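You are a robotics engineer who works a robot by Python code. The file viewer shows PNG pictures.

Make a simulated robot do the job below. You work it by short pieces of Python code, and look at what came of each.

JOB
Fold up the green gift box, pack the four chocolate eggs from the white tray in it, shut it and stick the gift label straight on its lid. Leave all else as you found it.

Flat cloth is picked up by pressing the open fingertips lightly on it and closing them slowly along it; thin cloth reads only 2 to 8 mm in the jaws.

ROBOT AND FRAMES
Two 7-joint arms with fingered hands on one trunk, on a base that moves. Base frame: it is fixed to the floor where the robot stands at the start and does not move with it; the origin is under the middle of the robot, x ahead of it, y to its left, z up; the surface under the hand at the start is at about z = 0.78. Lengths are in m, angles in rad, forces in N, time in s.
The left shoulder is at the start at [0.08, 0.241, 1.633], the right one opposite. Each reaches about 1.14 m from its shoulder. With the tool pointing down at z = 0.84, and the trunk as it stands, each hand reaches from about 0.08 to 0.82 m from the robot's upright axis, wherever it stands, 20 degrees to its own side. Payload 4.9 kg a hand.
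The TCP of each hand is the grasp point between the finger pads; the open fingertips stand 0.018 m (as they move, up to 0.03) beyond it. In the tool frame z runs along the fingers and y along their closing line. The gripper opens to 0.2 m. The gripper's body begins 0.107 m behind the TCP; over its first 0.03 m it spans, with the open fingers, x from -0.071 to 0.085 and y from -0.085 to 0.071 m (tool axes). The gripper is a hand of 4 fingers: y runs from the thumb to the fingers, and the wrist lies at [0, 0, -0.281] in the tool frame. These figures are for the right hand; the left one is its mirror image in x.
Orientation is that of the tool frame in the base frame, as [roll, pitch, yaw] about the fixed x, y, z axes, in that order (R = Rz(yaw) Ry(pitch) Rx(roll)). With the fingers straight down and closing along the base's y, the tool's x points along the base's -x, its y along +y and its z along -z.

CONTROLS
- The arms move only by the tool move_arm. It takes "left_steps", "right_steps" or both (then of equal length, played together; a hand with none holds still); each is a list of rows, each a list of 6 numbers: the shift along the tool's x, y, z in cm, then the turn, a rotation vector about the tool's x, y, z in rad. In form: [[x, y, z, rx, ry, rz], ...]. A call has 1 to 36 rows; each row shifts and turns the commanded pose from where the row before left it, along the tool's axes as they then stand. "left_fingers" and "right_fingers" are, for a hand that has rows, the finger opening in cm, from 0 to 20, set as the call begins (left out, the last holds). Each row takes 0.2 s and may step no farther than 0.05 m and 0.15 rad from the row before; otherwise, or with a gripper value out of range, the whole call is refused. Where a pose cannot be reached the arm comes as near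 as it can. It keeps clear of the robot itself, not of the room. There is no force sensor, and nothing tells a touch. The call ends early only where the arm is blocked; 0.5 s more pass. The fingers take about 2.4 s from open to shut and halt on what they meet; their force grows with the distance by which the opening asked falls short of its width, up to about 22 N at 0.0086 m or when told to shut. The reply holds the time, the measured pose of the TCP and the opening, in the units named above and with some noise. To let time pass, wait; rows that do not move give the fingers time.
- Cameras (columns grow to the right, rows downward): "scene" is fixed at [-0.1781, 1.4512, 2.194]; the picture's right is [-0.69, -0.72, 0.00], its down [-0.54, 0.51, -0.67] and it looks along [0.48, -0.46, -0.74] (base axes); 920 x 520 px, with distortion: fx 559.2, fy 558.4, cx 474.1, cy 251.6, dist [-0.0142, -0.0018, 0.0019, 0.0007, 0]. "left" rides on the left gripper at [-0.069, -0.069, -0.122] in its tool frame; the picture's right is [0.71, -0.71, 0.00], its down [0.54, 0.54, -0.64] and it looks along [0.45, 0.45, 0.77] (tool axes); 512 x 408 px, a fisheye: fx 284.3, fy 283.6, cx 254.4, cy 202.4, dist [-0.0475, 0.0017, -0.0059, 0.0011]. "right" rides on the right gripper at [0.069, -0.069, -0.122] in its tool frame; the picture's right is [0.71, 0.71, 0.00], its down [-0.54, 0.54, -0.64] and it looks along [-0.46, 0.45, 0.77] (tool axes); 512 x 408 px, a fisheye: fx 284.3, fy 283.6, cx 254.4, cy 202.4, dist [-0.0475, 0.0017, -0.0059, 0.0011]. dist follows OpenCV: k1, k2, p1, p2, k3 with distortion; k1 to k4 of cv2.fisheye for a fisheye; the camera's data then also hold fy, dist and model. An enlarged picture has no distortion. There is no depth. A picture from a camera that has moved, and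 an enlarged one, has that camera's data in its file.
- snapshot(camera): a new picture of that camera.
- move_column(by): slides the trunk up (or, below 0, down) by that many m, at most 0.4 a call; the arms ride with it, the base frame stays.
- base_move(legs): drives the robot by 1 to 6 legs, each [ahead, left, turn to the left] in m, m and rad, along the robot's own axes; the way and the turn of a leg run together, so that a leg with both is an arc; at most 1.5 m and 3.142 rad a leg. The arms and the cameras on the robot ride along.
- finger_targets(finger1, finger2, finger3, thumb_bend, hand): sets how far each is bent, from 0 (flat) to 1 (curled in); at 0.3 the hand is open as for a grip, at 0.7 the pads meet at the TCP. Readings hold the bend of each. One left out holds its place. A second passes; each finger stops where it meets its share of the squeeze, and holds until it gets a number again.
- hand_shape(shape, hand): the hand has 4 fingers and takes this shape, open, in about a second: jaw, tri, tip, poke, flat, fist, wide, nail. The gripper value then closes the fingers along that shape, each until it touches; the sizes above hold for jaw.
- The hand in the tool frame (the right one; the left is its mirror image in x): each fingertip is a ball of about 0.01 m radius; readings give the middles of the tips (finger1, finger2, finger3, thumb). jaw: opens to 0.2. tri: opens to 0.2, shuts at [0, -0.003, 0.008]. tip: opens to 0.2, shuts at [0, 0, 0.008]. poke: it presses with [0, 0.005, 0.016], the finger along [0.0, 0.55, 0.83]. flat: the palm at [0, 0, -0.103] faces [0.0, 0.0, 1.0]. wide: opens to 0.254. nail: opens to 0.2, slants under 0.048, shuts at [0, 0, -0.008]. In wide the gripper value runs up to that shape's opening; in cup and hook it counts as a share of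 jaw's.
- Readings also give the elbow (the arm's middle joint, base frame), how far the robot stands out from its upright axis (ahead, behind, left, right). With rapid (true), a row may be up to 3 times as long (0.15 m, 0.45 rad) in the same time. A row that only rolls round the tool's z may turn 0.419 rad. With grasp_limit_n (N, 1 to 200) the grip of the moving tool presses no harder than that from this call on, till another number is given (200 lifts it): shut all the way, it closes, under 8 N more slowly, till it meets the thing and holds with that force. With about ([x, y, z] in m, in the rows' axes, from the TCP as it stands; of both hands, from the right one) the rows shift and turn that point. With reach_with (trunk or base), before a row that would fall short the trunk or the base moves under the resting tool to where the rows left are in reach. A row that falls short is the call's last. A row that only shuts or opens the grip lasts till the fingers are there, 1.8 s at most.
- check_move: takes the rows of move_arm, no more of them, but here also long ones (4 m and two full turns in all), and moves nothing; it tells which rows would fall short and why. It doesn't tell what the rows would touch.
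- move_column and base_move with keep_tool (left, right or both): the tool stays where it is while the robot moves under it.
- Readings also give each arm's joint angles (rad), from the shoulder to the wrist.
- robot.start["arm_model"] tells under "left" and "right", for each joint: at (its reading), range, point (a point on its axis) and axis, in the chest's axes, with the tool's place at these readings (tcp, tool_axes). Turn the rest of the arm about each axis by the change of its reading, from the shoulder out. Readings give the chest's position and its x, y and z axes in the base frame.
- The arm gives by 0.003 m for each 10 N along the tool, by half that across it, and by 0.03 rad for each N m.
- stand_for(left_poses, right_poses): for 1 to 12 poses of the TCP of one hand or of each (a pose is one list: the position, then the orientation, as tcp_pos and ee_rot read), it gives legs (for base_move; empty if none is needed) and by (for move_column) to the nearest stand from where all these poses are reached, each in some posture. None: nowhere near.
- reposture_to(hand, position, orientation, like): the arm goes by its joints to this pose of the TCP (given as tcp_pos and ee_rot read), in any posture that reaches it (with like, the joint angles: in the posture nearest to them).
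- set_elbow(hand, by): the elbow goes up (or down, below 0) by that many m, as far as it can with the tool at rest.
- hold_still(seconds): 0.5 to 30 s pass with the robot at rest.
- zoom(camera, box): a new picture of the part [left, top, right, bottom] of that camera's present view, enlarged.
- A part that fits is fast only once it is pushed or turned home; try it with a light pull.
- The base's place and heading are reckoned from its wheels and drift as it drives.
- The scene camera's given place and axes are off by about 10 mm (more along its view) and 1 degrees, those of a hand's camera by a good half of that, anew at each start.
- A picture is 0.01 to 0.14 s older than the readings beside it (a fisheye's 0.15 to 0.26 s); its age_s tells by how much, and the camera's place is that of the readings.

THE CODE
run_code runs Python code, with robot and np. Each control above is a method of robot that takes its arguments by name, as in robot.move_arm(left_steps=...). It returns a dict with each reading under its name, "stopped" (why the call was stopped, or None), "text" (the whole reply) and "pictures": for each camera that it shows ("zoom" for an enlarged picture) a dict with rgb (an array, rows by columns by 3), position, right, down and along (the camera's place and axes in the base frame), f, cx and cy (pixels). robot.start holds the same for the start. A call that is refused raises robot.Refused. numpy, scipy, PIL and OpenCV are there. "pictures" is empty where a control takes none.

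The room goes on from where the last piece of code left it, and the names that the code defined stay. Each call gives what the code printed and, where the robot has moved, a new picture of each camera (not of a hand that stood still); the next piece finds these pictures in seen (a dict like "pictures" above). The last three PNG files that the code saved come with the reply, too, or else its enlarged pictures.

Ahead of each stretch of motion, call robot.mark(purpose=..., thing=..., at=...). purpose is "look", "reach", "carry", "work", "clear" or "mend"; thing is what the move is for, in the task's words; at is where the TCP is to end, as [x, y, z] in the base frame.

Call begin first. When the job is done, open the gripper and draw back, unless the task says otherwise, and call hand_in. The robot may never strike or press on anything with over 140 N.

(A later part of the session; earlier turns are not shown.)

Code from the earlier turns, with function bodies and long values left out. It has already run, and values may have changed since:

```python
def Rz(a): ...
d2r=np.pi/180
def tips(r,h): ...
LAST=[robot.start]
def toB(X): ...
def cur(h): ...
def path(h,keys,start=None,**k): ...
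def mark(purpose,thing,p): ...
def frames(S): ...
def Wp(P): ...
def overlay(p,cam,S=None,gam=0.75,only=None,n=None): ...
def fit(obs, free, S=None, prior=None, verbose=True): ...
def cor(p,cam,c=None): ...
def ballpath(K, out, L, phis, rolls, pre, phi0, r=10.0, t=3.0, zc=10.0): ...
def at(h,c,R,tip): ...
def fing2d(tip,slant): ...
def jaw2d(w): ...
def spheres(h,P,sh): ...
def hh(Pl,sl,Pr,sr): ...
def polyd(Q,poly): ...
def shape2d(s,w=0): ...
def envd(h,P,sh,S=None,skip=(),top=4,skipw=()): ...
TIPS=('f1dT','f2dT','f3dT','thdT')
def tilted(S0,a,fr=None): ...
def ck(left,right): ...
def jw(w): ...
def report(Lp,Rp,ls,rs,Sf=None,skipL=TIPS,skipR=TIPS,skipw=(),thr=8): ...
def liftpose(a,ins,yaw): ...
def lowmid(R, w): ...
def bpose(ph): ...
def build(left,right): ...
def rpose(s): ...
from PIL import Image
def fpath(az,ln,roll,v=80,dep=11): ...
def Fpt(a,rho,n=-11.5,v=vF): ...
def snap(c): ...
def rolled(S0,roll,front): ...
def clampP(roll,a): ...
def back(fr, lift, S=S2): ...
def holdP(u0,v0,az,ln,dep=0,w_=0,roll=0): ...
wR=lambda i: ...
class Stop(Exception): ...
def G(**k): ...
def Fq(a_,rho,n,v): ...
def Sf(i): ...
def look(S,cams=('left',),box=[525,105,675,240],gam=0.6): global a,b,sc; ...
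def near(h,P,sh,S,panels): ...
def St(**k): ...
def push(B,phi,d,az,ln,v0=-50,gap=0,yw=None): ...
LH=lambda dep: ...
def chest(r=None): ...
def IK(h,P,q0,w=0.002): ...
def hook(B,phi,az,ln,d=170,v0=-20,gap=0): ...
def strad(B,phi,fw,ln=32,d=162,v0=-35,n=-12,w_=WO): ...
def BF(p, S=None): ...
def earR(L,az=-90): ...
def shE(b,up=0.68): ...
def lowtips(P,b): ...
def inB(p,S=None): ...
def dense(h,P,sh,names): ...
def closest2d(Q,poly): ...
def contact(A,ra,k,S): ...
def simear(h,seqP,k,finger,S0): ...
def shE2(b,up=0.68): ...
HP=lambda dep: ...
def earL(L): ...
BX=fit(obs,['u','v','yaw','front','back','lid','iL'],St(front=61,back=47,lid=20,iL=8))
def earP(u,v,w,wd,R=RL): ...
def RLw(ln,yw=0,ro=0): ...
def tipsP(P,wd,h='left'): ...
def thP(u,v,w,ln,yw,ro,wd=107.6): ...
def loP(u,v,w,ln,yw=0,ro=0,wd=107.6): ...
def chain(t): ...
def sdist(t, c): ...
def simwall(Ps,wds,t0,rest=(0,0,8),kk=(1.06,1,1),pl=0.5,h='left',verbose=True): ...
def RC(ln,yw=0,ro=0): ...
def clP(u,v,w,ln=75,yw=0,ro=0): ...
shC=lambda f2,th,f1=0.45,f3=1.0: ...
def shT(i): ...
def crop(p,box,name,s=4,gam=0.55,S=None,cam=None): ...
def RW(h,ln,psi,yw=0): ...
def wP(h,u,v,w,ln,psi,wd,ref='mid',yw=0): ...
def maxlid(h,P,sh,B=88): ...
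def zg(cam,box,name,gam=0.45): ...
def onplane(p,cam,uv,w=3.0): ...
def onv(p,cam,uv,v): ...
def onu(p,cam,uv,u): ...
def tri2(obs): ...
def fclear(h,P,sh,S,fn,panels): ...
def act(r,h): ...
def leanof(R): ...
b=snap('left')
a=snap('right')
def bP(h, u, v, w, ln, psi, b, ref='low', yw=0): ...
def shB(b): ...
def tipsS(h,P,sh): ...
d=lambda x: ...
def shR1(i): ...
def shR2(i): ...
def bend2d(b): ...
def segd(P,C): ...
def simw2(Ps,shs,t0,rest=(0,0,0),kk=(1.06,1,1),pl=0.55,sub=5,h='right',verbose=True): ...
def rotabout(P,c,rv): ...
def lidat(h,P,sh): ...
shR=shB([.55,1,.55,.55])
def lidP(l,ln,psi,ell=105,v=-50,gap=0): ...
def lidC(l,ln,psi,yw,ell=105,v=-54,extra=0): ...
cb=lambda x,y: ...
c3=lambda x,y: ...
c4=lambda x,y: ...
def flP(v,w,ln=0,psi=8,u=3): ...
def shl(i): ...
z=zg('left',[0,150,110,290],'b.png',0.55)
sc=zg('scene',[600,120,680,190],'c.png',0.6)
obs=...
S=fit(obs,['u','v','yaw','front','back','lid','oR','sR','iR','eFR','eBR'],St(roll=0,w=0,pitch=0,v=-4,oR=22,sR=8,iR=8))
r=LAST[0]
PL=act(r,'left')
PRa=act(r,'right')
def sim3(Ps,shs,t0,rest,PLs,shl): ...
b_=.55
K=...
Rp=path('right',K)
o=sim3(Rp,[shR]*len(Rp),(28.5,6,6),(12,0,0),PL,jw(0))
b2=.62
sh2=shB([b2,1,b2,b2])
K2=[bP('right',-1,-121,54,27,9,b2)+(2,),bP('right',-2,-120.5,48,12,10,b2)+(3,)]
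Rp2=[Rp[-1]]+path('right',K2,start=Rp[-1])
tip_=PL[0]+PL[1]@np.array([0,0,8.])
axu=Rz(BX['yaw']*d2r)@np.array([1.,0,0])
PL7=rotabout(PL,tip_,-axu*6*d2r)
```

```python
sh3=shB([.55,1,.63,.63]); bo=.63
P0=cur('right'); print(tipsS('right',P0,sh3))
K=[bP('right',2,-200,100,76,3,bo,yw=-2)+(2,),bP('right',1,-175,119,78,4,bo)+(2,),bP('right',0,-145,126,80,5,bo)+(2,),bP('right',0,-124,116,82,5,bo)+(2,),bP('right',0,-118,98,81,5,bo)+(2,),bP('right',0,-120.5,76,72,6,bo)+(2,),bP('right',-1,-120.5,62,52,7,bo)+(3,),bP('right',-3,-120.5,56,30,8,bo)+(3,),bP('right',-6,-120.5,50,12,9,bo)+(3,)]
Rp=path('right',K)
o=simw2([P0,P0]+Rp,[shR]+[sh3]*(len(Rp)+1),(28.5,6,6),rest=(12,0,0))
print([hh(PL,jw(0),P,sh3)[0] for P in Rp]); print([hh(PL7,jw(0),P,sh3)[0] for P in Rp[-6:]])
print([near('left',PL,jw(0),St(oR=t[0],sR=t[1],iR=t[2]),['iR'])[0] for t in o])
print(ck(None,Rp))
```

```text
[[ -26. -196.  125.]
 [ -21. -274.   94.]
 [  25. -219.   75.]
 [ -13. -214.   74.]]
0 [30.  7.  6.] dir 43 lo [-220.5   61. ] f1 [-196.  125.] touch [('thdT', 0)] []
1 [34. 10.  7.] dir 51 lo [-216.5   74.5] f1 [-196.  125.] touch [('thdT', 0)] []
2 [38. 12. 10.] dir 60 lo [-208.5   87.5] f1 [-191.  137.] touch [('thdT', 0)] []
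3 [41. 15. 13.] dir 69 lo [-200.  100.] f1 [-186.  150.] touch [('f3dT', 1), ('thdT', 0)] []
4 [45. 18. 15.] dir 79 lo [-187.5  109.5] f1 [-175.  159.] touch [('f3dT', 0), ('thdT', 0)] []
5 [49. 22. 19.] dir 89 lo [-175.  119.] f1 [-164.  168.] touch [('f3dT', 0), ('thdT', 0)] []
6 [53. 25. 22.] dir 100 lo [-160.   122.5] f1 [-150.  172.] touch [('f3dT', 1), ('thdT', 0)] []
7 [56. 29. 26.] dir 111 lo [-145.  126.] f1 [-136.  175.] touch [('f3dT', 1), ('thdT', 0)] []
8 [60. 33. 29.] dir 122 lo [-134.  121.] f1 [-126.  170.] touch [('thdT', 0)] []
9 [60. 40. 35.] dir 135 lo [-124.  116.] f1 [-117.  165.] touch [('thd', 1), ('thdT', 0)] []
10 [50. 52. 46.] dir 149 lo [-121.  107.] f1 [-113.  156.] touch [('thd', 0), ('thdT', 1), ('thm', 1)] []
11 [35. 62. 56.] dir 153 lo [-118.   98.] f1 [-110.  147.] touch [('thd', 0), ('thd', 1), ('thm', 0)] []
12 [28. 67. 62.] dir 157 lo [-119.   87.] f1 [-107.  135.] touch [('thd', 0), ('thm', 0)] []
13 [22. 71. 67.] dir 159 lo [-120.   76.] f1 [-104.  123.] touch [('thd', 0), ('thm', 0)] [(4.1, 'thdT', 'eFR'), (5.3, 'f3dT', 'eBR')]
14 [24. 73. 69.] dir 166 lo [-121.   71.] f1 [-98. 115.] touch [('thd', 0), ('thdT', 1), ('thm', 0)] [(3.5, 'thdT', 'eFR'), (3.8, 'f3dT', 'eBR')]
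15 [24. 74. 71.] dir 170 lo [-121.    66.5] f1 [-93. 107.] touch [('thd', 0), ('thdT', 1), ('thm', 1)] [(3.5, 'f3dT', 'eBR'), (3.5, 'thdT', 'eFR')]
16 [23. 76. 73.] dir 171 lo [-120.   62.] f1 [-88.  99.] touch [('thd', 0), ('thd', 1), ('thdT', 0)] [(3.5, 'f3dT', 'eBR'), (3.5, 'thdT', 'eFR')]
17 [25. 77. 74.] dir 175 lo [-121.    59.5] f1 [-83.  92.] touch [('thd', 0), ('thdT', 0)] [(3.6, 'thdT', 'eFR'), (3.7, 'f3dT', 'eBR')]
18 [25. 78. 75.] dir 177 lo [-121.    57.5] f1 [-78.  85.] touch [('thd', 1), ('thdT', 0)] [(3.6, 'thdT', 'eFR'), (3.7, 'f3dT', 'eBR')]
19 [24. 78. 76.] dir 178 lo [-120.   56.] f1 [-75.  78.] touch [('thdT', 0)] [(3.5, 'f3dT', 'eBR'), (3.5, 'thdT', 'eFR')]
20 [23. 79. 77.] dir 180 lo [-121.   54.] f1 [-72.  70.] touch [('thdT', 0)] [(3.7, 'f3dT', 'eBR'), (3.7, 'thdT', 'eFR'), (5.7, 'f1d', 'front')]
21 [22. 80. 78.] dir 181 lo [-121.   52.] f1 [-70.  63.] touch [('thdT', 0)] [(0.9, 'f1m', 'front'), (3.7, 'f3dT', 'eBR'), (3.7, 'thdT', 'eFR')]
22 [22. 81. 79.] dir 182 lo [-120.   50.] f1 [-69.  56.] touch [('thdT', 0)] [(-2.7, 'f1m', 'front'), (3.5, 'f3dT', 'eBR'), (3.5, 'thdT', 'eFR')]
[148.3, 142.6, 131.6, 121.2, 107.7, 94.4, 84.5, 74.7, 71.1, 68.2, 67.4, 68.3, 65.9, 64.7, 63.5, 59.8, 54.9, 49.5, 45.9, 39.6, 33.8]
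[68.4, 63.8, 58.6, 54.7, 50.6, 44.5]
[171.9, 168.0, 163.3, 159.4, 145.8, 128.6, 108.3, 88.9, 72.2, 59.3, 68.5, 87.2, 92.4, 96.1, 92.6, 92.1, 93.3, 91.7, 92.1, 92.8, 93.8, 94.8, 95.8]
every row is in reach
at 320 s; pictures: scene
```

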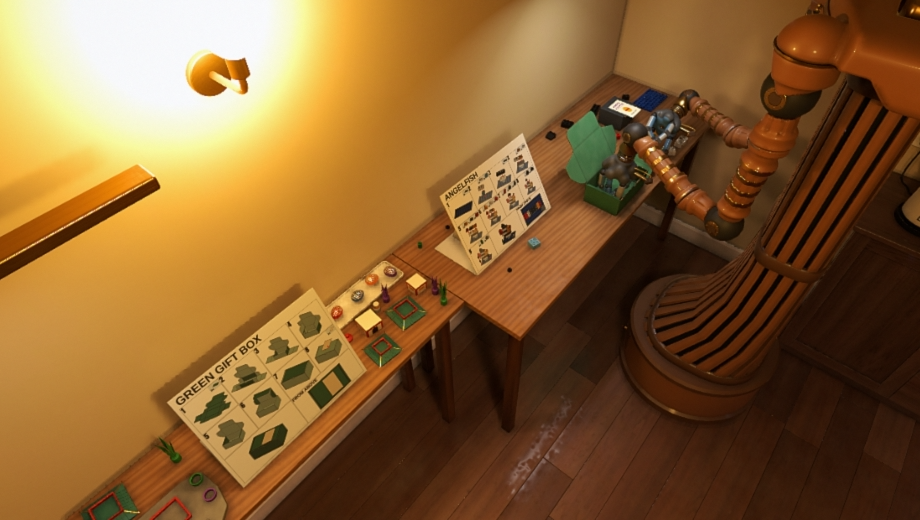

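```python
K=[bP('right',2,-205,87,75,3,.55,yw=-2)+(2,),bP('right',1,-180,107,77,4,.55)+(2,),bP('right',0,-153,115,79,5,.55)+(2,),bP('right',0,-138,106,80,5,.55)+(1,),bP('right',0,-128,92,80,5,.55)+(1,),bP('right',0,-122.5,76,77,5,.55)+(1,),bP('right',0,-124,57,72,6,.55)+(2,)]
Rp=path('right',K)
K2=[bP('right',0,-120.5,62,52,7,bo)+(3,),bP('right',1,-120.5,55,30,7,bo)+(3,),bP('right',2,-120.5,50,12,7,bo)+(3,)]
Rp2=path('right',K2,start=Rp[-1])
o=simw2(Rp+[Rp[-1]]+Rp2,[shR]*len(Rp)+[sh3]*(len(Rp2)+1),(28.5,6,6),rest=(12,0,0))
print([hh(PL7,jw(0),P,sh3)[0] for P in Rp2])
print([near('left',PL7,jw(0),St(oR=t[0],sR=t[1],iR=t[2]),['iR'])[0] for t in o])
print(ck(None,Rp+Rp2))
for kk in ((1.6,1,1),(0.7,1,1)):
    print(kk,[t.round(0).tolist() for t in simw2(Rp,[shR]*len(Rp),(28.5,6,6),rest=(12,0,0),kk=kk,verbose=False)])
```

```text
0 [35.  9.  7.] dir 52 lo [-213.   74.] f1 [-191.  137.] touch [('thdT', 0)] []
1 [39. 12. 10.] dir 60 lo [-205.   87.] f1 [-186.  150.] touch [('f3dT', 0), ('thdT', 0)] []
2 [44. 15. 13.] dir 72 lo [-192.5   97. ] f1 [-176.  160.] touch [('f3dT', 0), ('thdT', 0)] []
3 [49. 19. 16.] dir 83 lo [-180.  107.] f1 [-165.  170.] touch [('f3dT', 0), ('thdT', 1)] []
4 [54. 20. 17.] dir 92 lo [-166.5  111. ] f1 [-153.  174.] touch [('f3dT', 0), ('thdT', 0)] []
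5 [61. 22. 18.] dir 100 lo [-153.  115.] f1 [-140.  178.] touch [('f3dT', 1), ('thdT', 0)] []
6 [72. 21. 15.] dir 108 lo [-138.  106.] f1 [-126.  169.] touch [('thdT', 0)] []
7 [83. 14.  7.] dir 104 lo [-128.   92.] f1 [-116.  155.] touch [('f3dT', 1), ('thdT', 0)] []
8 [88. 10.  7.] dir 106 lo [-122.   76.] f1 [-107.  138.] touch [('f1dT', 0), ('f3dT', 0), ('thdT', 0)] [(5.5, 'thdT', 'eFR'), (5.7, 'f3dT', 'eBR')]
9 [87. 15. 12.] dir 114 lo [-123.    66.5] f1 [-105.  128.] touch [('f1dT', 0), ('f3dT', 0), ('thdT', 0)] []
10 [86. 22. 18.] dir 126 lo [-124.   57.] f1 [-103.  117.] touch [('f1dT', 0), ('f3dT', 0), ('thdT', 0)] []
11 [90. 16. 12.] dir 118 lo [-120.   70.] f1 [-103.  117.] touch [('f1dT', 0), ('f3dT', 0), ('thdT', 0)] [(2.6, 'thdT', 'eFR'), (2.9, 'f3dT', 'eBR')]
12 [90. 24. 19.] dir 133 lo [-120.   67.] f1 [-98. 111.] touch [('f1dT', 0), ('f3dT', 0), ('thdT', 0)] [(2.9, 'thdT', 'eFR'), (3.0, 'f3dT', 'eBR')]
13 [90. 35. 26.] dir 151 lo [-120.    64.5] f1 [-93. 106.] touch [('f1dT', 0), ('f3dT', 0), ('thdT', 0)] [(3.2, 'thdT', 'eFR'), (3.3, 'f3dT', 'eBR')]
14 [90. 46. 34.] dir 170 lo [-120.   62.] f1 [-88.  99.] touch [('f1dT', 0), ('f3dT', 0), ('thdT', 0)] [(3.5, 'f3dT', 'eBR'), (3.5, 'thdT', 'eFR')]
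15 [89. 57. 44.] dir 190 lo [-121.    59.5] f1 [-83.  92.] touch [('f1dT', 0), ('f3dT', 0), ('thdT', 0)] [(3.6, 'f3dT', 'eBR'), (3.6, 'thdT', 'eFR')]
16 [89. 64. 52.] dir 205 lo [-121.   57.] f1 [-78.  85.] touch [('f1dT', 0), ('f3dT', 0), ('thdT', 0)] [(3.7, 'f3dT', 'eBR'), (3.7, 'thdT', 'eFR')]
17 [89. 68. 58.] dir 215 lo [-120.   55.] f1 [-75.  77.] touch [('f1dT', 0), ('f3dT', 0), ('thdT', 0)] [(3.5, 'f3dT', 'eBR'), (3.5, 'thdT', 'eFR')]
18 [89. 70. 63.] dir 222 lo [-121.    53.5] f1 [-72.  70.] touch [('f1dT', 0), ('f3dT', 0), ('thdT', 0)] [(3.7, 'f3dT', 'eBR'), (3.7, 'thdT', 'eFR')]
19 [89. 72. 67.] dir 228 lo [-121.    51.5] f1 [-70.  64.] touch [('f1dT', 0), ('f3dT', 0), ('thdT', 0)] [(3.7, 'f3dT', 'eBR'), (3.7, 'thdT', 'eFR')]
20 [89. 74. 69.] dir 233 lo [-120.   50.] f1 [-69.  57.] touch [('f1dT', 0), ('f3dT', 0), ('thdT', 0)] [(3.5, 'f3dT', 'eBR'), (3.5, 'thdT', 'eFR')]
[81.7, 78.0, 73.3, 68.5, 63.8, 58.5, 54.0, 49.3, 41.4]
[172.9, 168.5, 162.8, 152.4, 133.5, 113.1, 87.4, 77.5, 68.1, 58.8, 45.8, 49.6, 34.8, 30.3, 21.1, 21.3, 31.2, 40.9, 48.4, 55.0, 60.6]
every row is in reach
(1.6, 1, 1) [[31.0, 15.0, 12.0], [33.0, 20.0, 17.0], [36.0, 25.0, 21.0], [37.0, 32.0, 27.0], [37.0, 38.0, 34.0], [33.0, 45.0, 42.0], [30.0, 54.0, 50.0], [26.0, 62.0, 59.0], [19.0, 71.0, 67.0], [16.0, 74.0, 71.0], [12.0, 78.0, 76.0]]
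(0.7, 1, 1) [[37.0, 6.0, 4.0], [42.0, 7.0, 5.0], [49.0, 9.0, 7.0], [55.0, 10.0, 8.0], [60.0, 12.0, 9.0], [66.0, 13.0, 10.0], [75.0, 13.0, 10.0], [84.0, 10.0, 6.0], [88.0, 10.0, 8.0], [87.0, 15.0, 12.0], [87.0, 22.0, 17.0]]
at 320 s; pictures: scene
```

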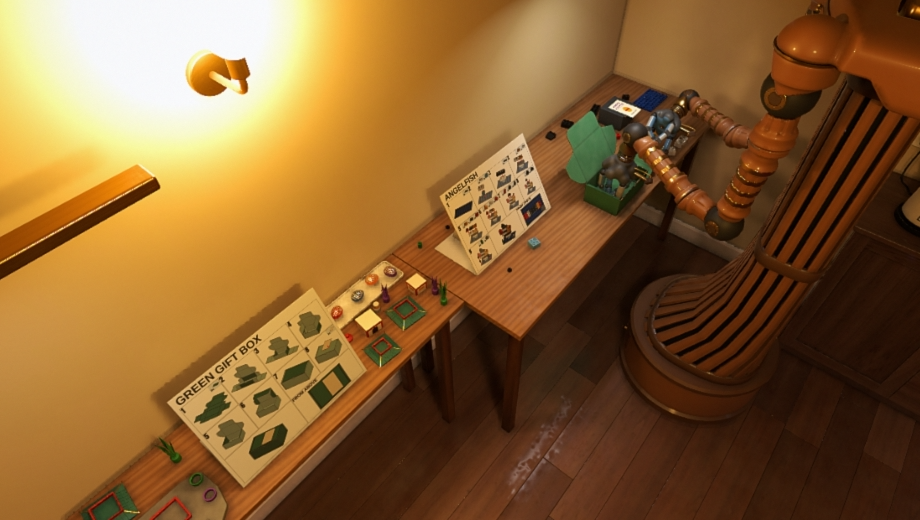

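```python
PLc=cur('left'); tipc=PLc[0]+PLc[1]@np.array([0,0,14.])
PLn=rotabout(PLc,tipc,-axu*5.5*d2r); PLn=(PLn[0]+[0,0,1.5],PLn[1])
Lp=path('left',[PLn+(4,)])
mark('work','right side wall of the gift box: fold it up and over',Rp2[-1][0])
r=G(left=Lp,right=Rp[:5])
look(St(oR=54,sR=20,iR=17,eFR=88,eBR=88),('left','right'),box=[530,95,680,230])
```

```text
t 321.3 stopped None base [0.1675, -0.1553, 0.238] chest z 1.4739
  left tcpB [-52.5  33.7  25.8] err [ 2.1 -0.4  4.9] [ 3. -1. -1.] w 0.0002 wide [0.7, 0.67, 0.7, 0.7]
    tipsB [[-55.7, 26.4, 16.8], [-42.7, 24.1, 16.9], [-45.1, 37.1, 17.5], [-57.7, 40.3, 16.1]] q [-0.354, -0.082, -0.033, 1.89, 0.042, -1.642, -0.469]
  right tcpB [ -74.1 -173.9  142.8] err [-0.4 -1.6 -2.6] [-3.  3. -4.] w 0.0521 fingers [0.55, 1.0, 0.56, 0.55]
    tipsB [[-108.6, -156.5, 171.0], [-95.8, -233.1, 136.0], [-39.5, -174.5, 113.3], [-104.5, -170.0, 105.5]] q [1.129, -0.096, -0.609, 1.644, 1.281, -1.995, -0.969]
at 321 s; pictures: scene, right, left, o1.png, o3.png, o2.png
```

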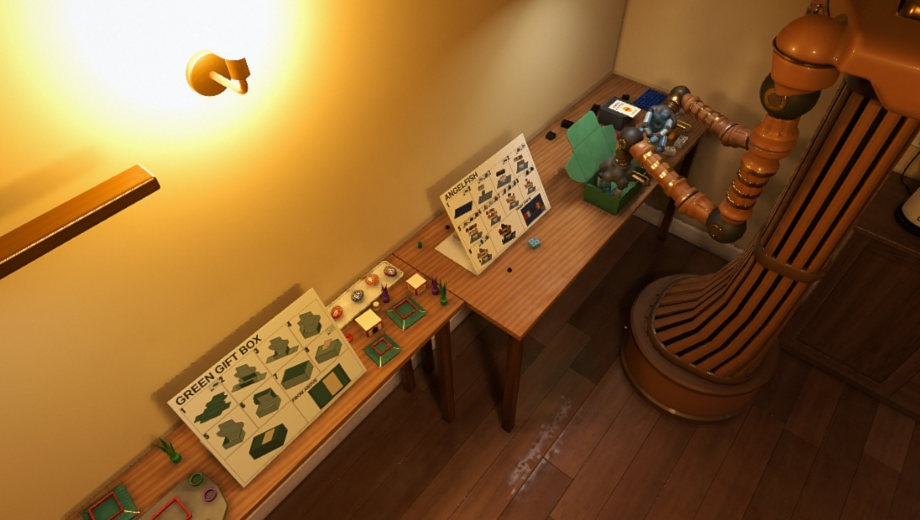

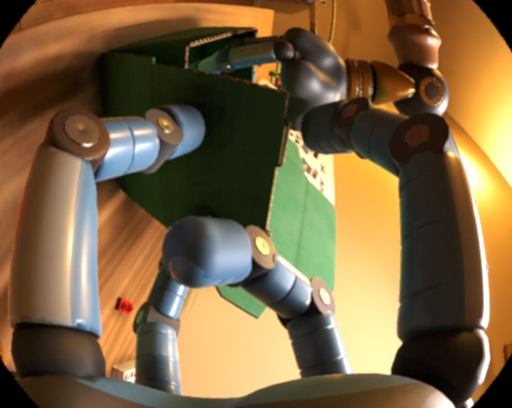

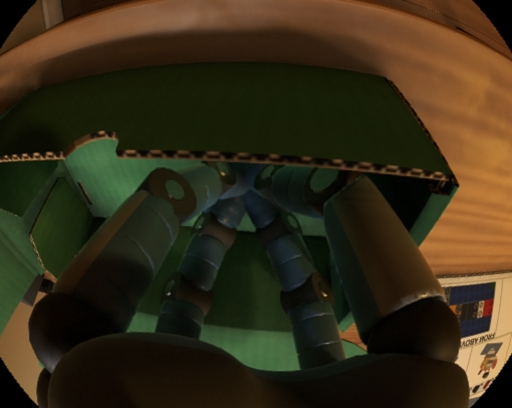

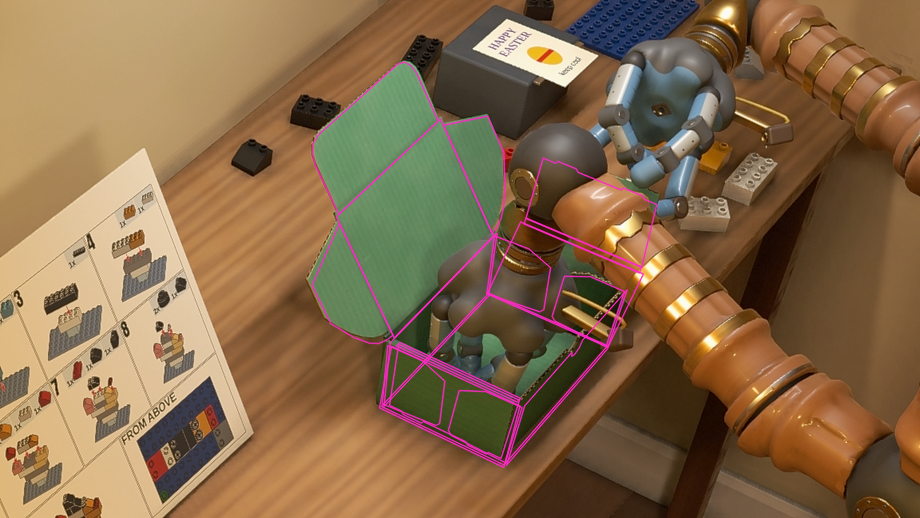

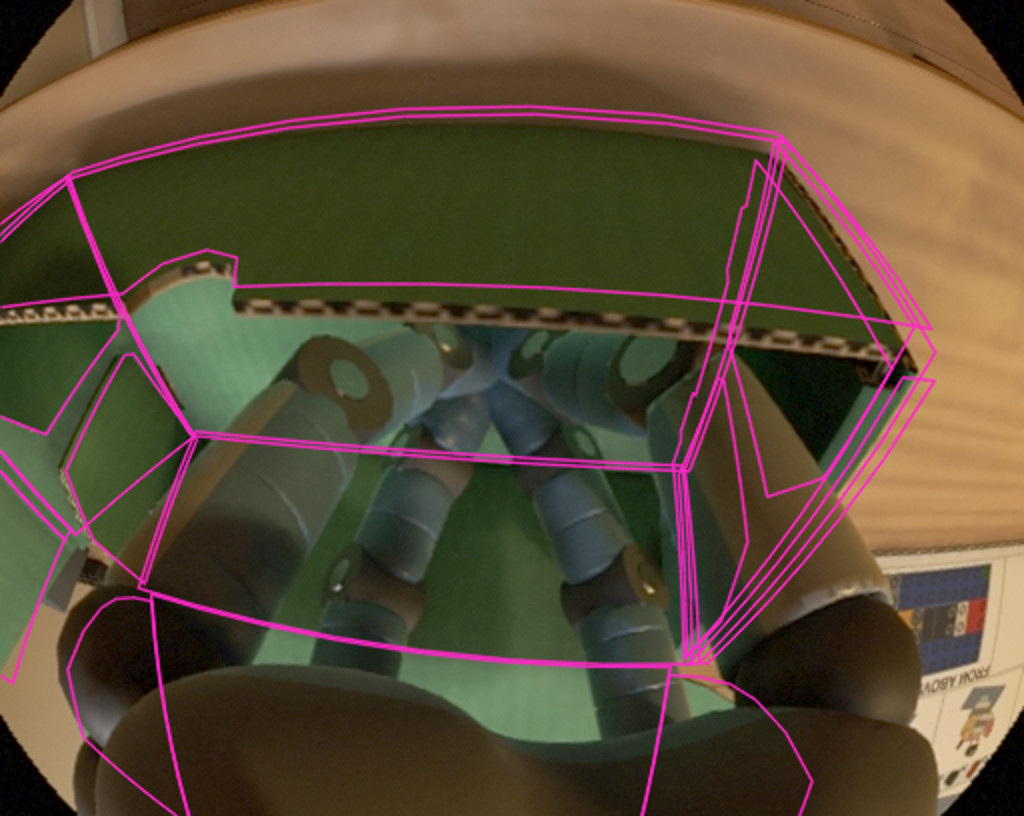

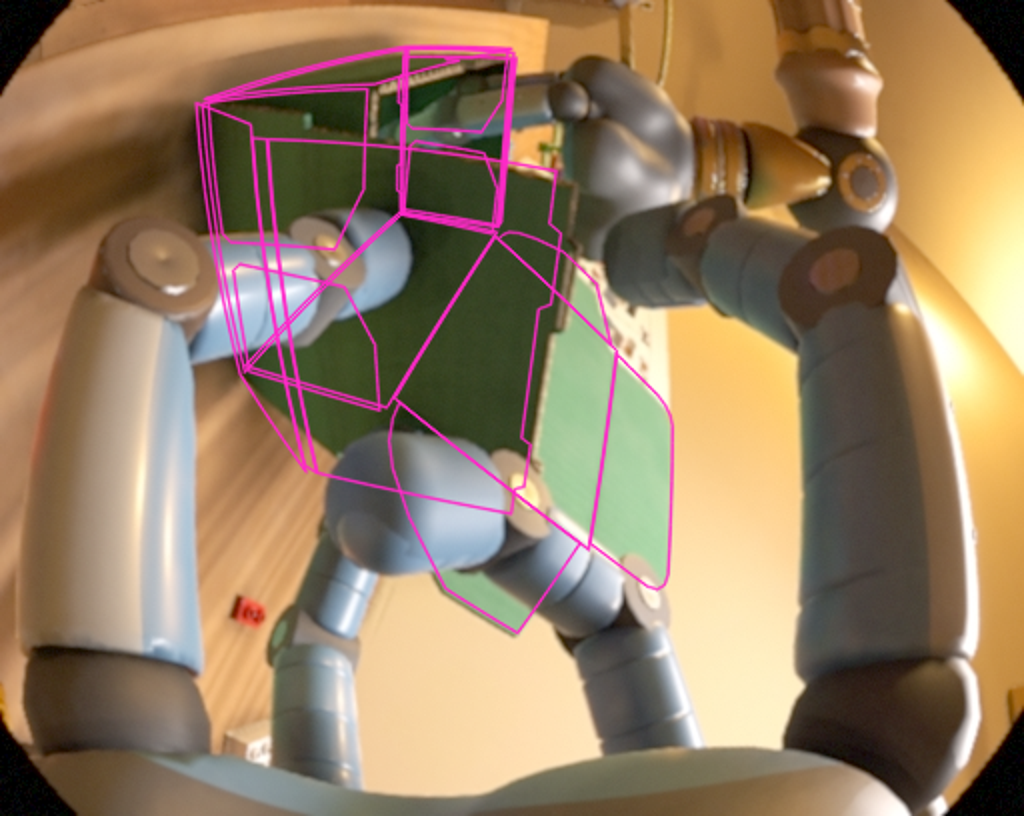

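```python
z=zg('left',[400,140,480,240],'b.png',0.5)
h2=lambda x,y:(x/2-.25,y/2-.25)
obs=[('right',a,h2(517,633),'dR',(243,-166.5,0)),('right',a,h2(442,588),'dR',(202,-166.5,0)),('right',a,h2(372,94),'front',(-143.5,-105,0)),('right',a,h2(574,184),'iR',(-60.5,-269,0)),('right',a,h2(307,120),'oR',(-67.5,-186.5,0)),('right',a,h2(205,105),'oR',(-67.5,-108,0)),('right',a,h2(245,372),'oR',(67.5,-108,-1.5)),
('left',b,h2(772,153),'oL',(-67.5,108,-1.5)),('left',b,h2(917,372),'oL',(-67.5,186.5,-1.5)),('left',b,h2(236,307),'front',(-143.5,11,0)),('left',b,h2(190,433),'base',(65,-104,1.5))]
S=fit(obs,['u','v','yaw','front','lid','oR','iR'],St(oR=62,sR=12,iR=10,eFR=88,eBR=88))
BX.update({k:float(v) for k,v in S.items()}); Image.fromarray(overlay(a,'right',S,gam=0.6)).resize((1024,816)).save('o2.png')
r=LAST[0]; PL=act(r,'left'); qR=r['right_joint angles']; print(envd('left',PL,jw(0),BX,TIPS,4))
```

```text
{'u': -59.2, 'v': -6.8, 'yaw': -3.9, 'front': 88.4, 'lid': -30.4, 'oR': 66.1, 'iR': -4.2} res [2.  2.3 0.7 0.6 1.6 2.7 4.7 4.2 3.2 0.6 2.2]
[(4.3, 'thp', 'iL'), (5.8, 'thdT', 'table'), (5.8, 'thp', 'sL'), (6.6, 'thd', 'base')]
at 321 s; pictures: b.png, o2.png
```

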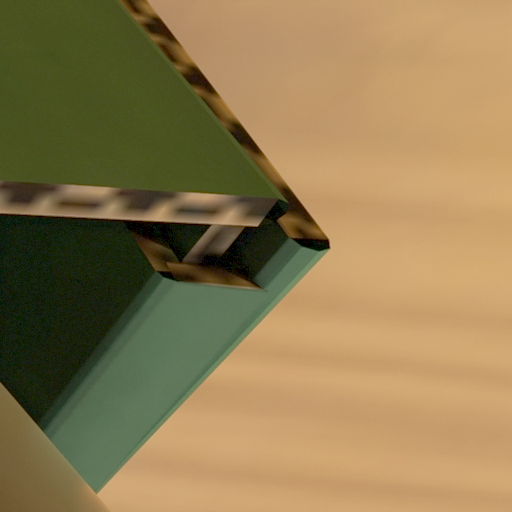

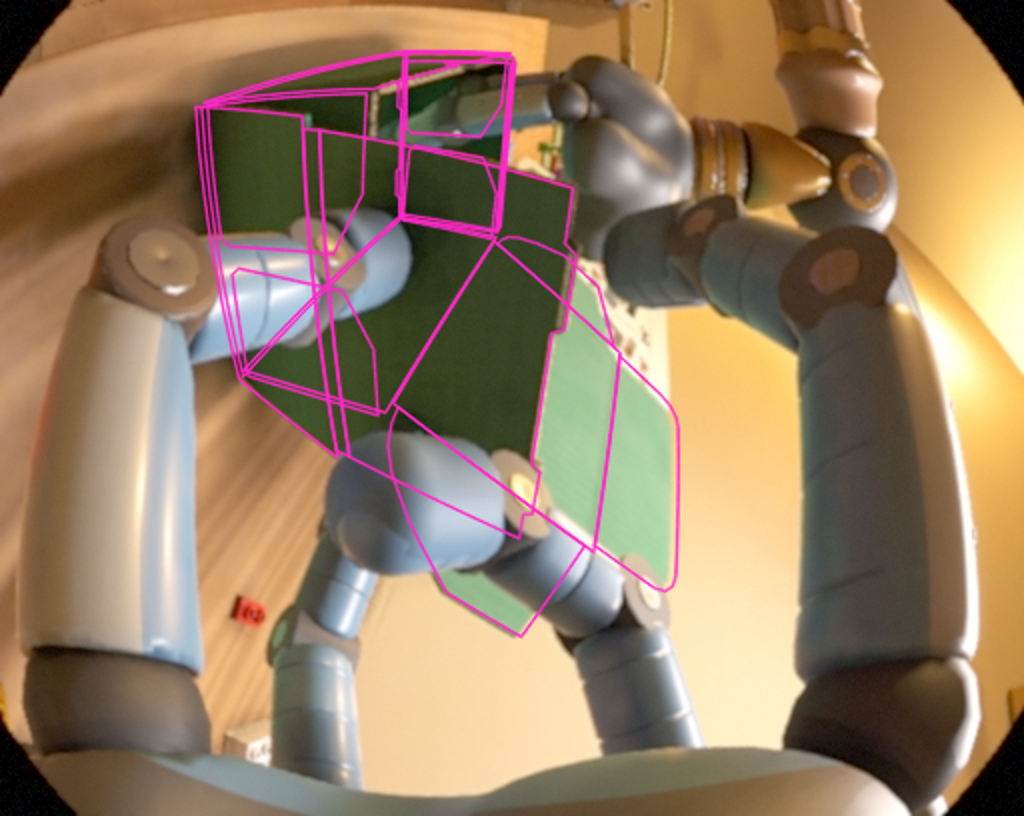

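```python
K=[bP('right',0,-148,121,81,6,.55,yw=-2)+(1,),bP('right',0,-128,122,84,7,.55,yw=-3)+(1,),bP('right',0,-114,114,85,7,.55,yw=-2)+(1,),bP('right',0,-116,96,84,7,.55,yw=-1)+(1,),bP('right',0,-121.5,76,78,6,.55)+(2,),bP('right',0,-124,57,72,6,.55)+(2,)]
Rp=path('right',K); P0=cur('right')
for kk in ((0.3,1,1),(0.55,1,1)):
    o=simw2([P0]+Rp,[shR]*(len(Rp)+1),(66,4,4),rest=(34,0,0),kk=kk)
print([hh(PL,jw(0),P,shR)[0] for P in Rp],[IK('right',P,qR)[0][5] for P in Rp]); print(ck(None,Rp))
```

```text
0 [66.  4.  4.] dir 74 lo [-165.5  111. ] f1 [-152.  174.] touch [('f3dT', 0)] []
1 [73.  6.  5.] dir 85 lo [-148.  121.] f1 [-136.  183.] touch [('thdT', 0)] []
2 [83.  7.  5.] dir 95 lo [-128.  122.] f1 [-119.  184.] touch [('thdT', 0)] []
3 [90.  9.  6.] dir 105 lo [-114.  114.] f1 [-107.  176.] touch [('thdT', 0)] []
4 [92. 11.  2.] dir 105 lo [-116.   96.] f1 [-108.  158.] touch [('thdT', 0)] []
5 [91.  6.  2.] dir 99 lo [-118.5   86. ] f1 [-108.  148.] touch [('f1dT', 0), ('thdT', 0)] [(3.2, 'thdT', 'eFR')]
6 [89. 10.  6.] dir 105 lo [-122.   76.] f1 [-108.  138.] touch [('f1dT', 0), ('f3dT', 0), ('thdT', 0)] [(4.5, 'thdT', 'eFR'), (4.8, 'f3dT', 'eBR')]
7 [89. 12.  9.] dir 110 lo [-123.    66.5] f1 [-105.  127.] touch [('f1dT', 0)] [(5.8, 'f3dT', 'eBR'), (5.8, 'thdT', 'eFR')]
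8 [90. 15. 12.] dir 118 lo [-124.   57.] f1 [-103.  117.] touch [('f1dT', 0)] []
0 [64.  8.  6.] dir 77 lo [-165.5  111. ] f1 [-152.  174.] touch [('f3dT', 0)] []
1 [71. 11.  8.] dir 90 lo [-148.  121.] f1 [-136.  183.] touch [('thdT', 0)] []
2 [80. 14. 10.] dir 104 lo [-128.  122.] f1 [-119.  184.] touch [('thdT', 0)] []
3 [88. 14.  9.] dir 111 lo [-114.  114.] f1 [-107.  176.] touch [('thdT', 0)] []
4 [91. 12.  4.] dir 108 lo [-116.   96.] f1 [-108.  158.] touch [('thdT', 0)] []
5 [91.  6.  3.] dir 99 lo [-118.5   86. ] f1 [-108.  148.] touch [('f1dT', 0), ('f3dT', 1), ('thdT', 0)] [(3.2, 'thdT', 'eFR')]
6 [89.  9.  7.] dir 105 lo [-122.   76.] f1 [-108.  138.] touch [('f1dT', 0), ('f3dT', 0), ('thdT', 0)] [(4.5, 'thdT', 'eFR'), (4.8, 'f3dT', 'eBR')]
7 [88. 14. 11.] dir 113 lo [-123.    66.5] f1 [-105.  127.] touch [('f1dT', 0), ('f3dT', 0), ('thdT', 0)] [(5.8, 'f3dT', 'eBR'), (5.8, 'thdT', 'eFR')]
8 [89. 17. 13.] dir 120 lo [-124.   57.] f1 [-103.  117.] touch [('f1dT', 0)] []
[111.7, 95.2, 82.4, 83.1, 83.4, 84.5, 84.8, 86.2] [np.float64(-1.96), np.float64(-1.93), np.float64(-1.91), np.float64(-1.91), np.float64(-1.9), np.float64(-1.89), np.float64(-1.88), np.float64(-1.86)]
every row is in reach
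at 321 s; pictures: scene
```

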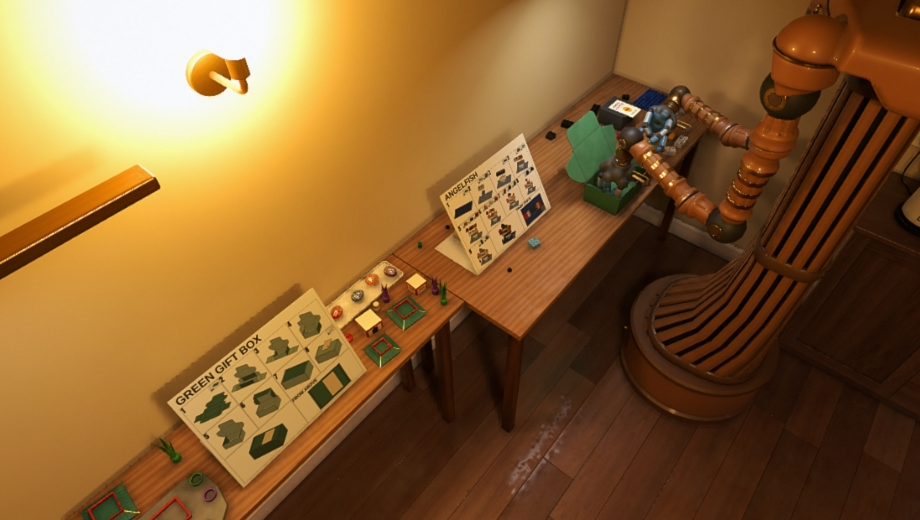

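```python
K=[bP('right',0,-148,123,81,6,.55,yw=-2)+(1,),bP('right',0,-128,125,84,7,.55,yw=-3)+(1,),bP('right',0,-112,119,85,7,.55,yw=-2)+(2,),bP('right',0,-117,99,84,7,.55,yw=-1)+(1,),bP('right',0,-122,78,78,6,.55)+(2,),bP('right',0,-124,58,72,6,.55)+(2,)]
Rp=path('right',K); c=ck(None,Rp); print(c)
r=G(right=Rp)
look(St(oR=89,sR=17,iR=13,eFR=90,eBR=90),('left','right'),box=[530,95,680,230])
```

```text
every row is in reach
t 323.6 stopped None base [0.1674, -0.1553, 0.238] chest z 1.4744
  right tcpB [ -70.1 -129.5   91.4] err [ 1.  -1.9 -0.8] [ 7.  1. -1.] w 0.053 fingers [0.55, 1.0, 0.55, 0.55]
    tipsB [[-104.5, -108.6, 117.8], [-92.6, -188.7, 89.8], [-33.1, -134.7, 60.6], [-100.6, -129.6, 53.7]] q [1.11, -0.154, -0.649, 1.62, 1.131, -1.881, -1.079]
at 324 s; pictures: scene, right, o1.png, o3.png, o2.png
```

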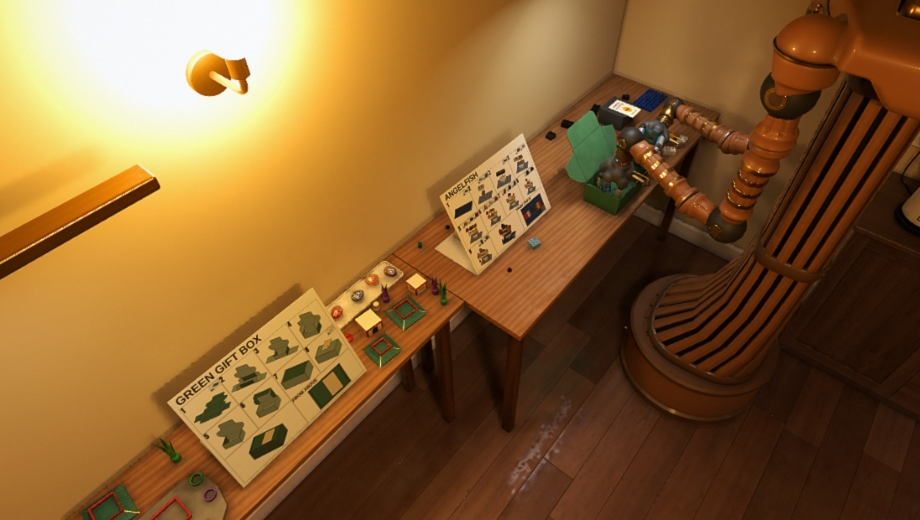

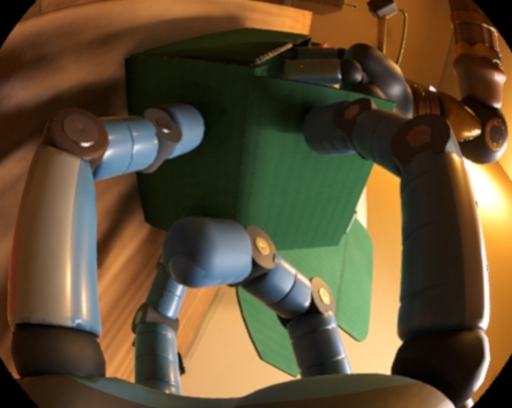

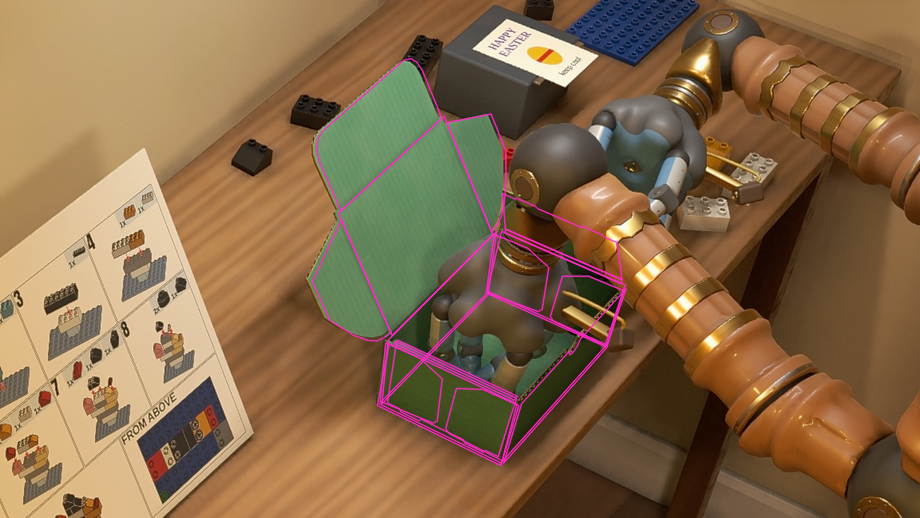

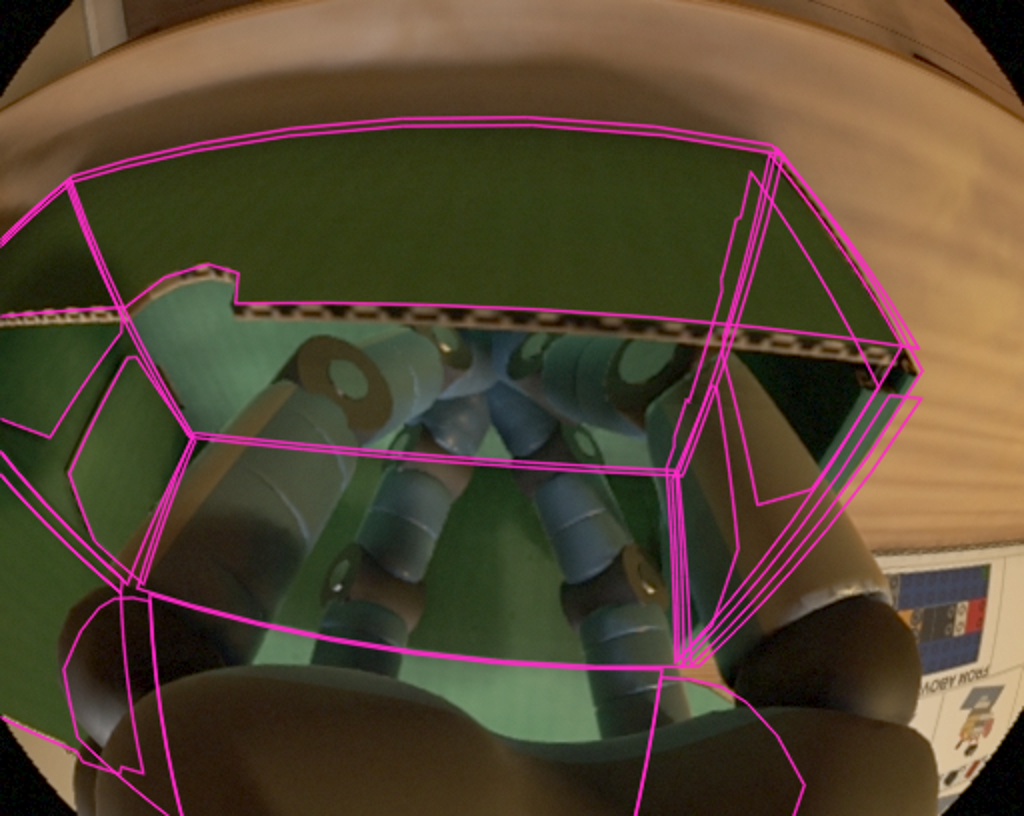

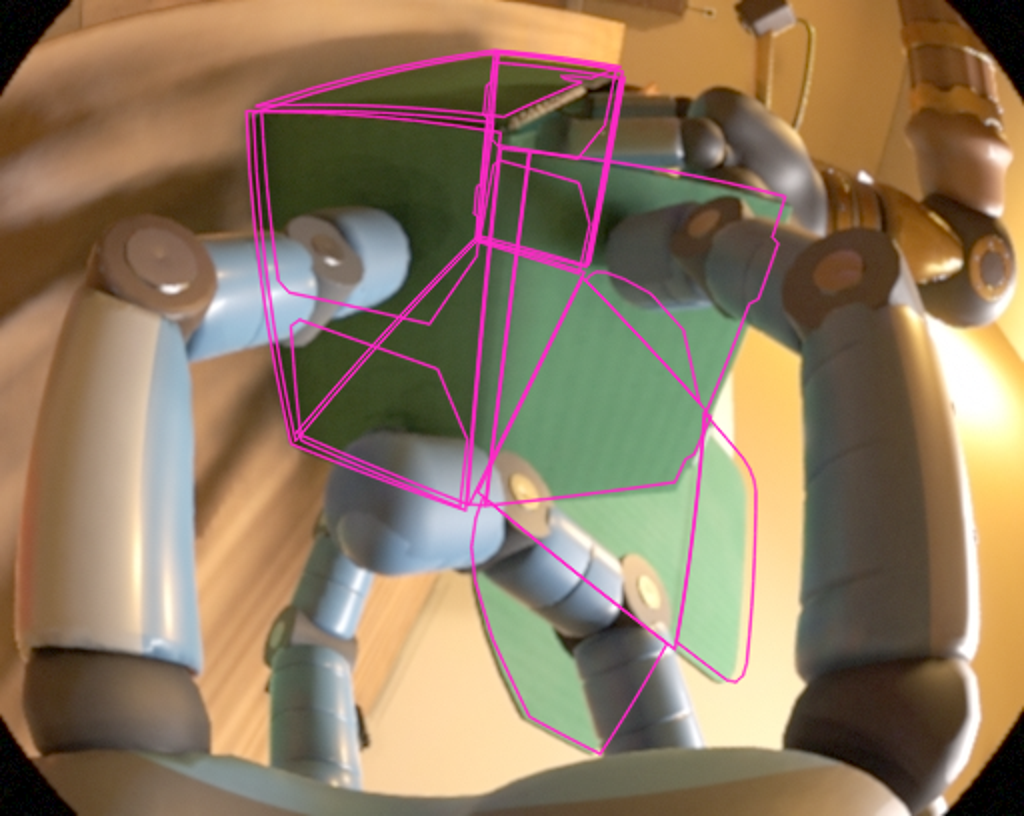

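```python
K2=[bP('right',0,-120.5,63,52,7,bo)+(3,),bP('right',1,-120,56,30,7,bo)+(3,),bP('right',2,-120,51,14,7,bo)+(3,)]
Rp2=path('right',K2); print(ck(None,Rp2),[hh(PL,jw(0),P,sh3)[0] for P in Rp2])
r=robot.finger_targets(finger3=0.63,thumb_bend=0.63,hand='right'); print(r['right_bend'])
r=G(right=Rp2)
look(St(oR=89,sR=74,iR=66,eFR=90,eBR=90),('left','right'),box=[530,95,680,230])
```

```text
every row is in reach [82.8, 79.7, 74.9, 70.2, 65.2, 59.8, 55.5, 51.7, 44.9]
[0.55, 1.0, 0.64, 0.63]
t 327.2 stopped None base [0.1674, -0.1553, 0.238] chest z 1.4736
  right tcpB [ -66.6 -108.5   63.4] err [-0.7  1.2  0. ] [ 8. -1.  1.] w 0.0419 fingers [0.53, 1.0, 0.63, 0.63]
    tipsB [[-101.0, -70.2, 59.3], [-93.2, -138.7, 112.3], [-46.1, -126.4, 53.4], [-84.7, -123.5, 48.3]] q [0.813, -0.257, -0.867, 2.032, 0.044, -1.716, -0.693]
at 328 s; pictures: scene, right, o1.png, o3.png, o2.png
```

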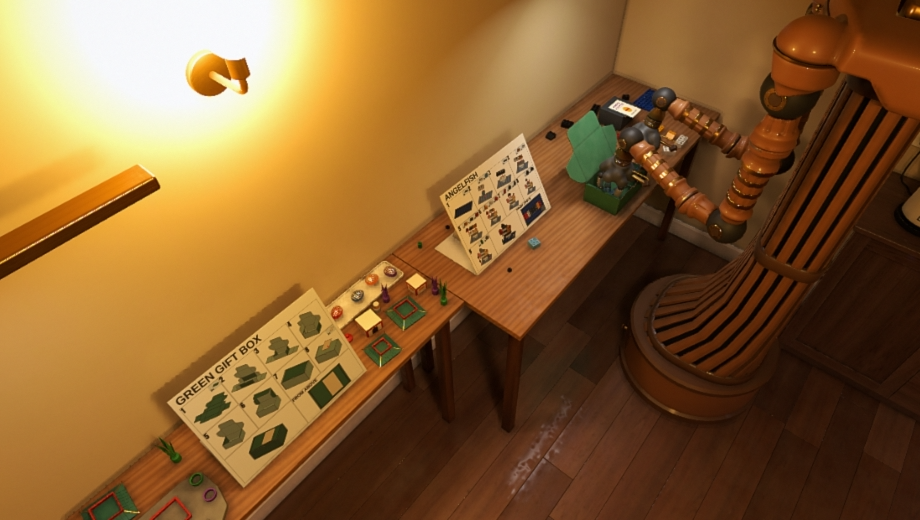

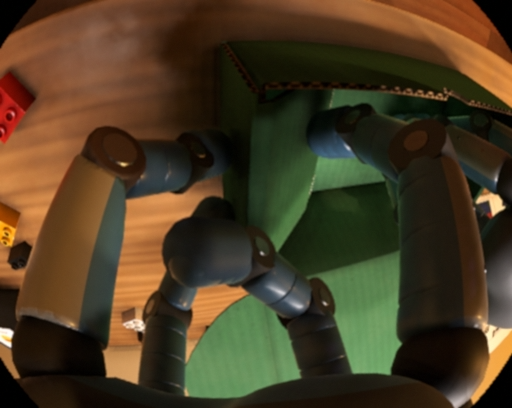

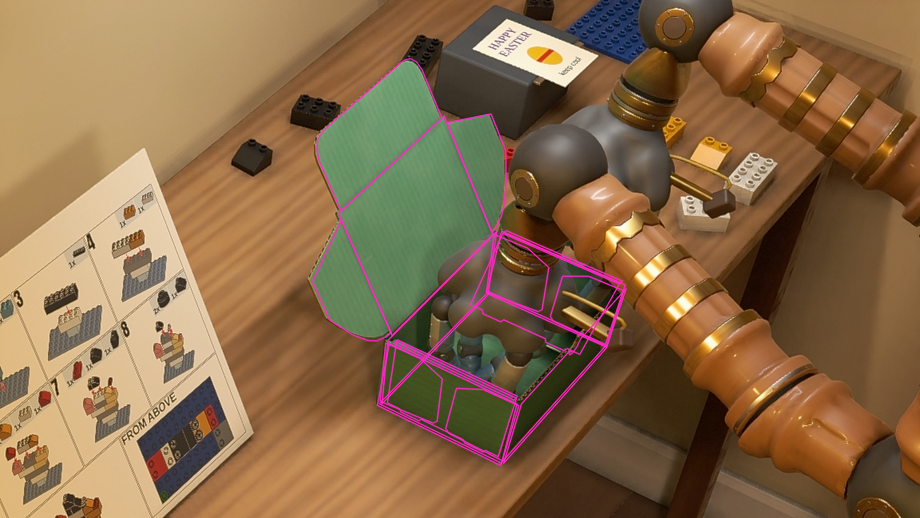

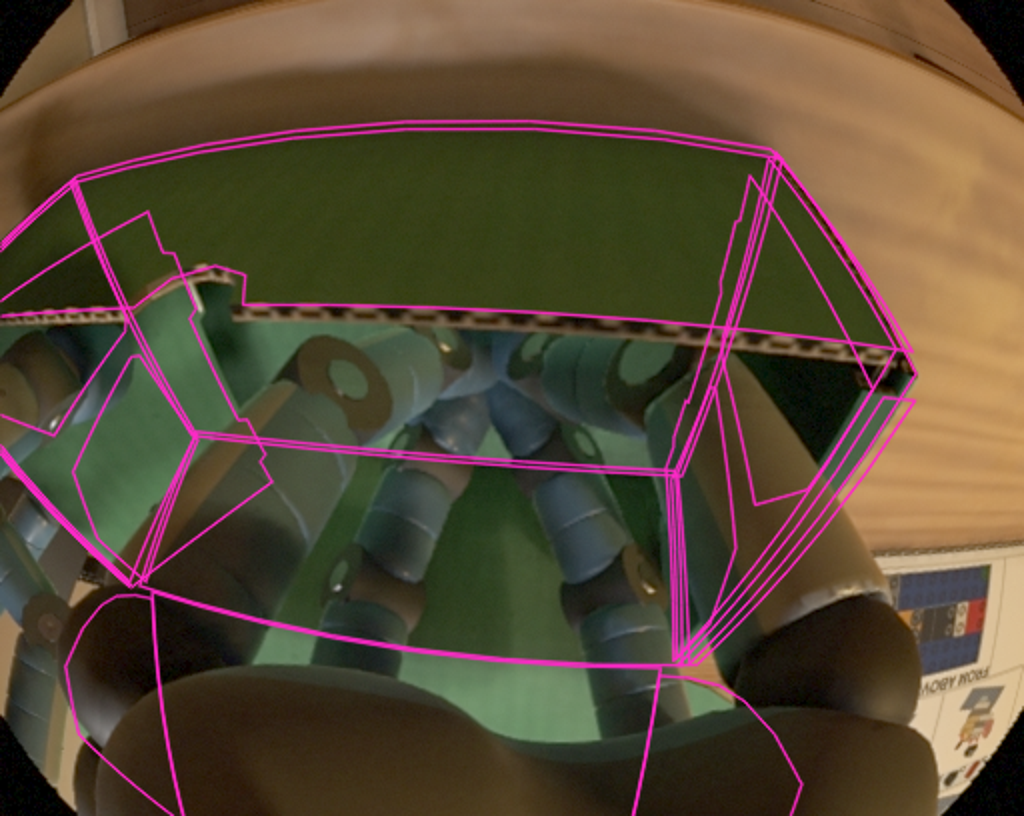

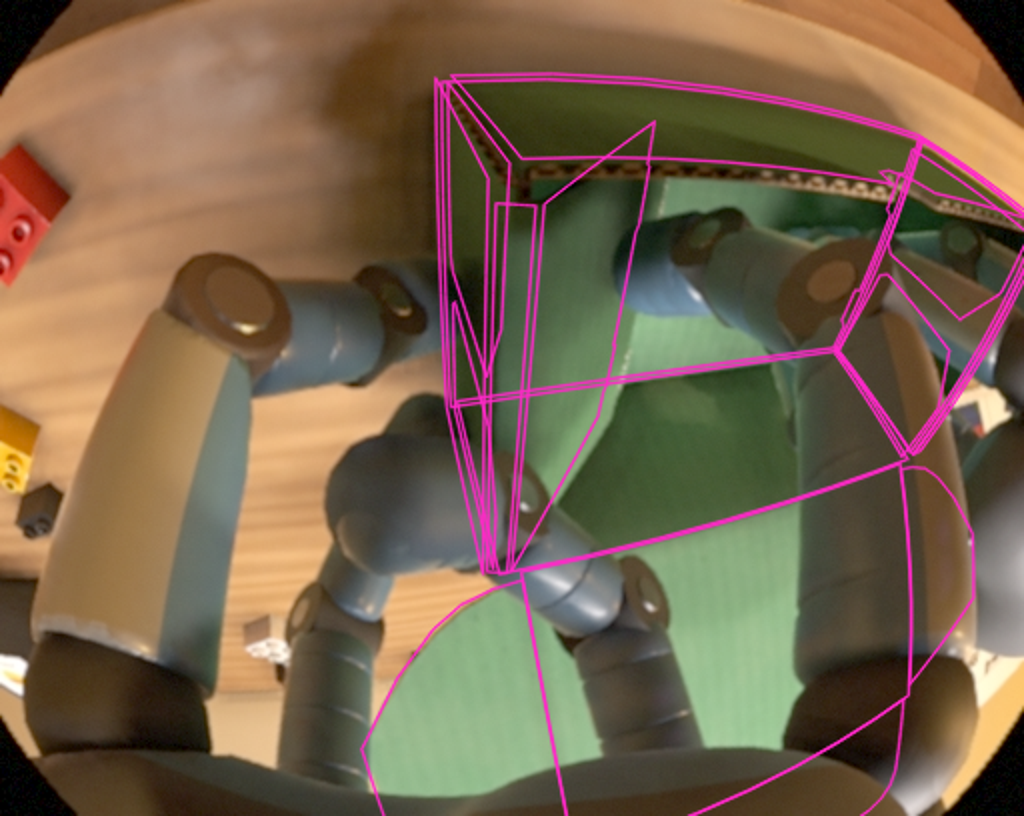

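```python
z1=zg('right',[215,30,315,130],'a.png',0.55)
z2=zg('left',[20,120,160,300],'b.png',0.55)
r=LAST[0]; PRa=act(r,'right'); print(inB(PRa[0]),inB(PRa[0]+PRa[1]@np.array([0,-1.4,-38.8])),[inB(x).round(1) for x in toB(tips(r,'right'))*1000])
```

```text
[  -0.34767919 -101.9523789    63.4       ] [  -5.91150655 -112.6206225   100.31385111] [array([-37.4, -66.1,  59.3]), array([ -24.9, -133.9,  112.3]), array([  21.3, -118.4,   53.4]), array([ -17.4, -118.1,   48.3])]
at 328 s; pictures: a.png, b.png
```

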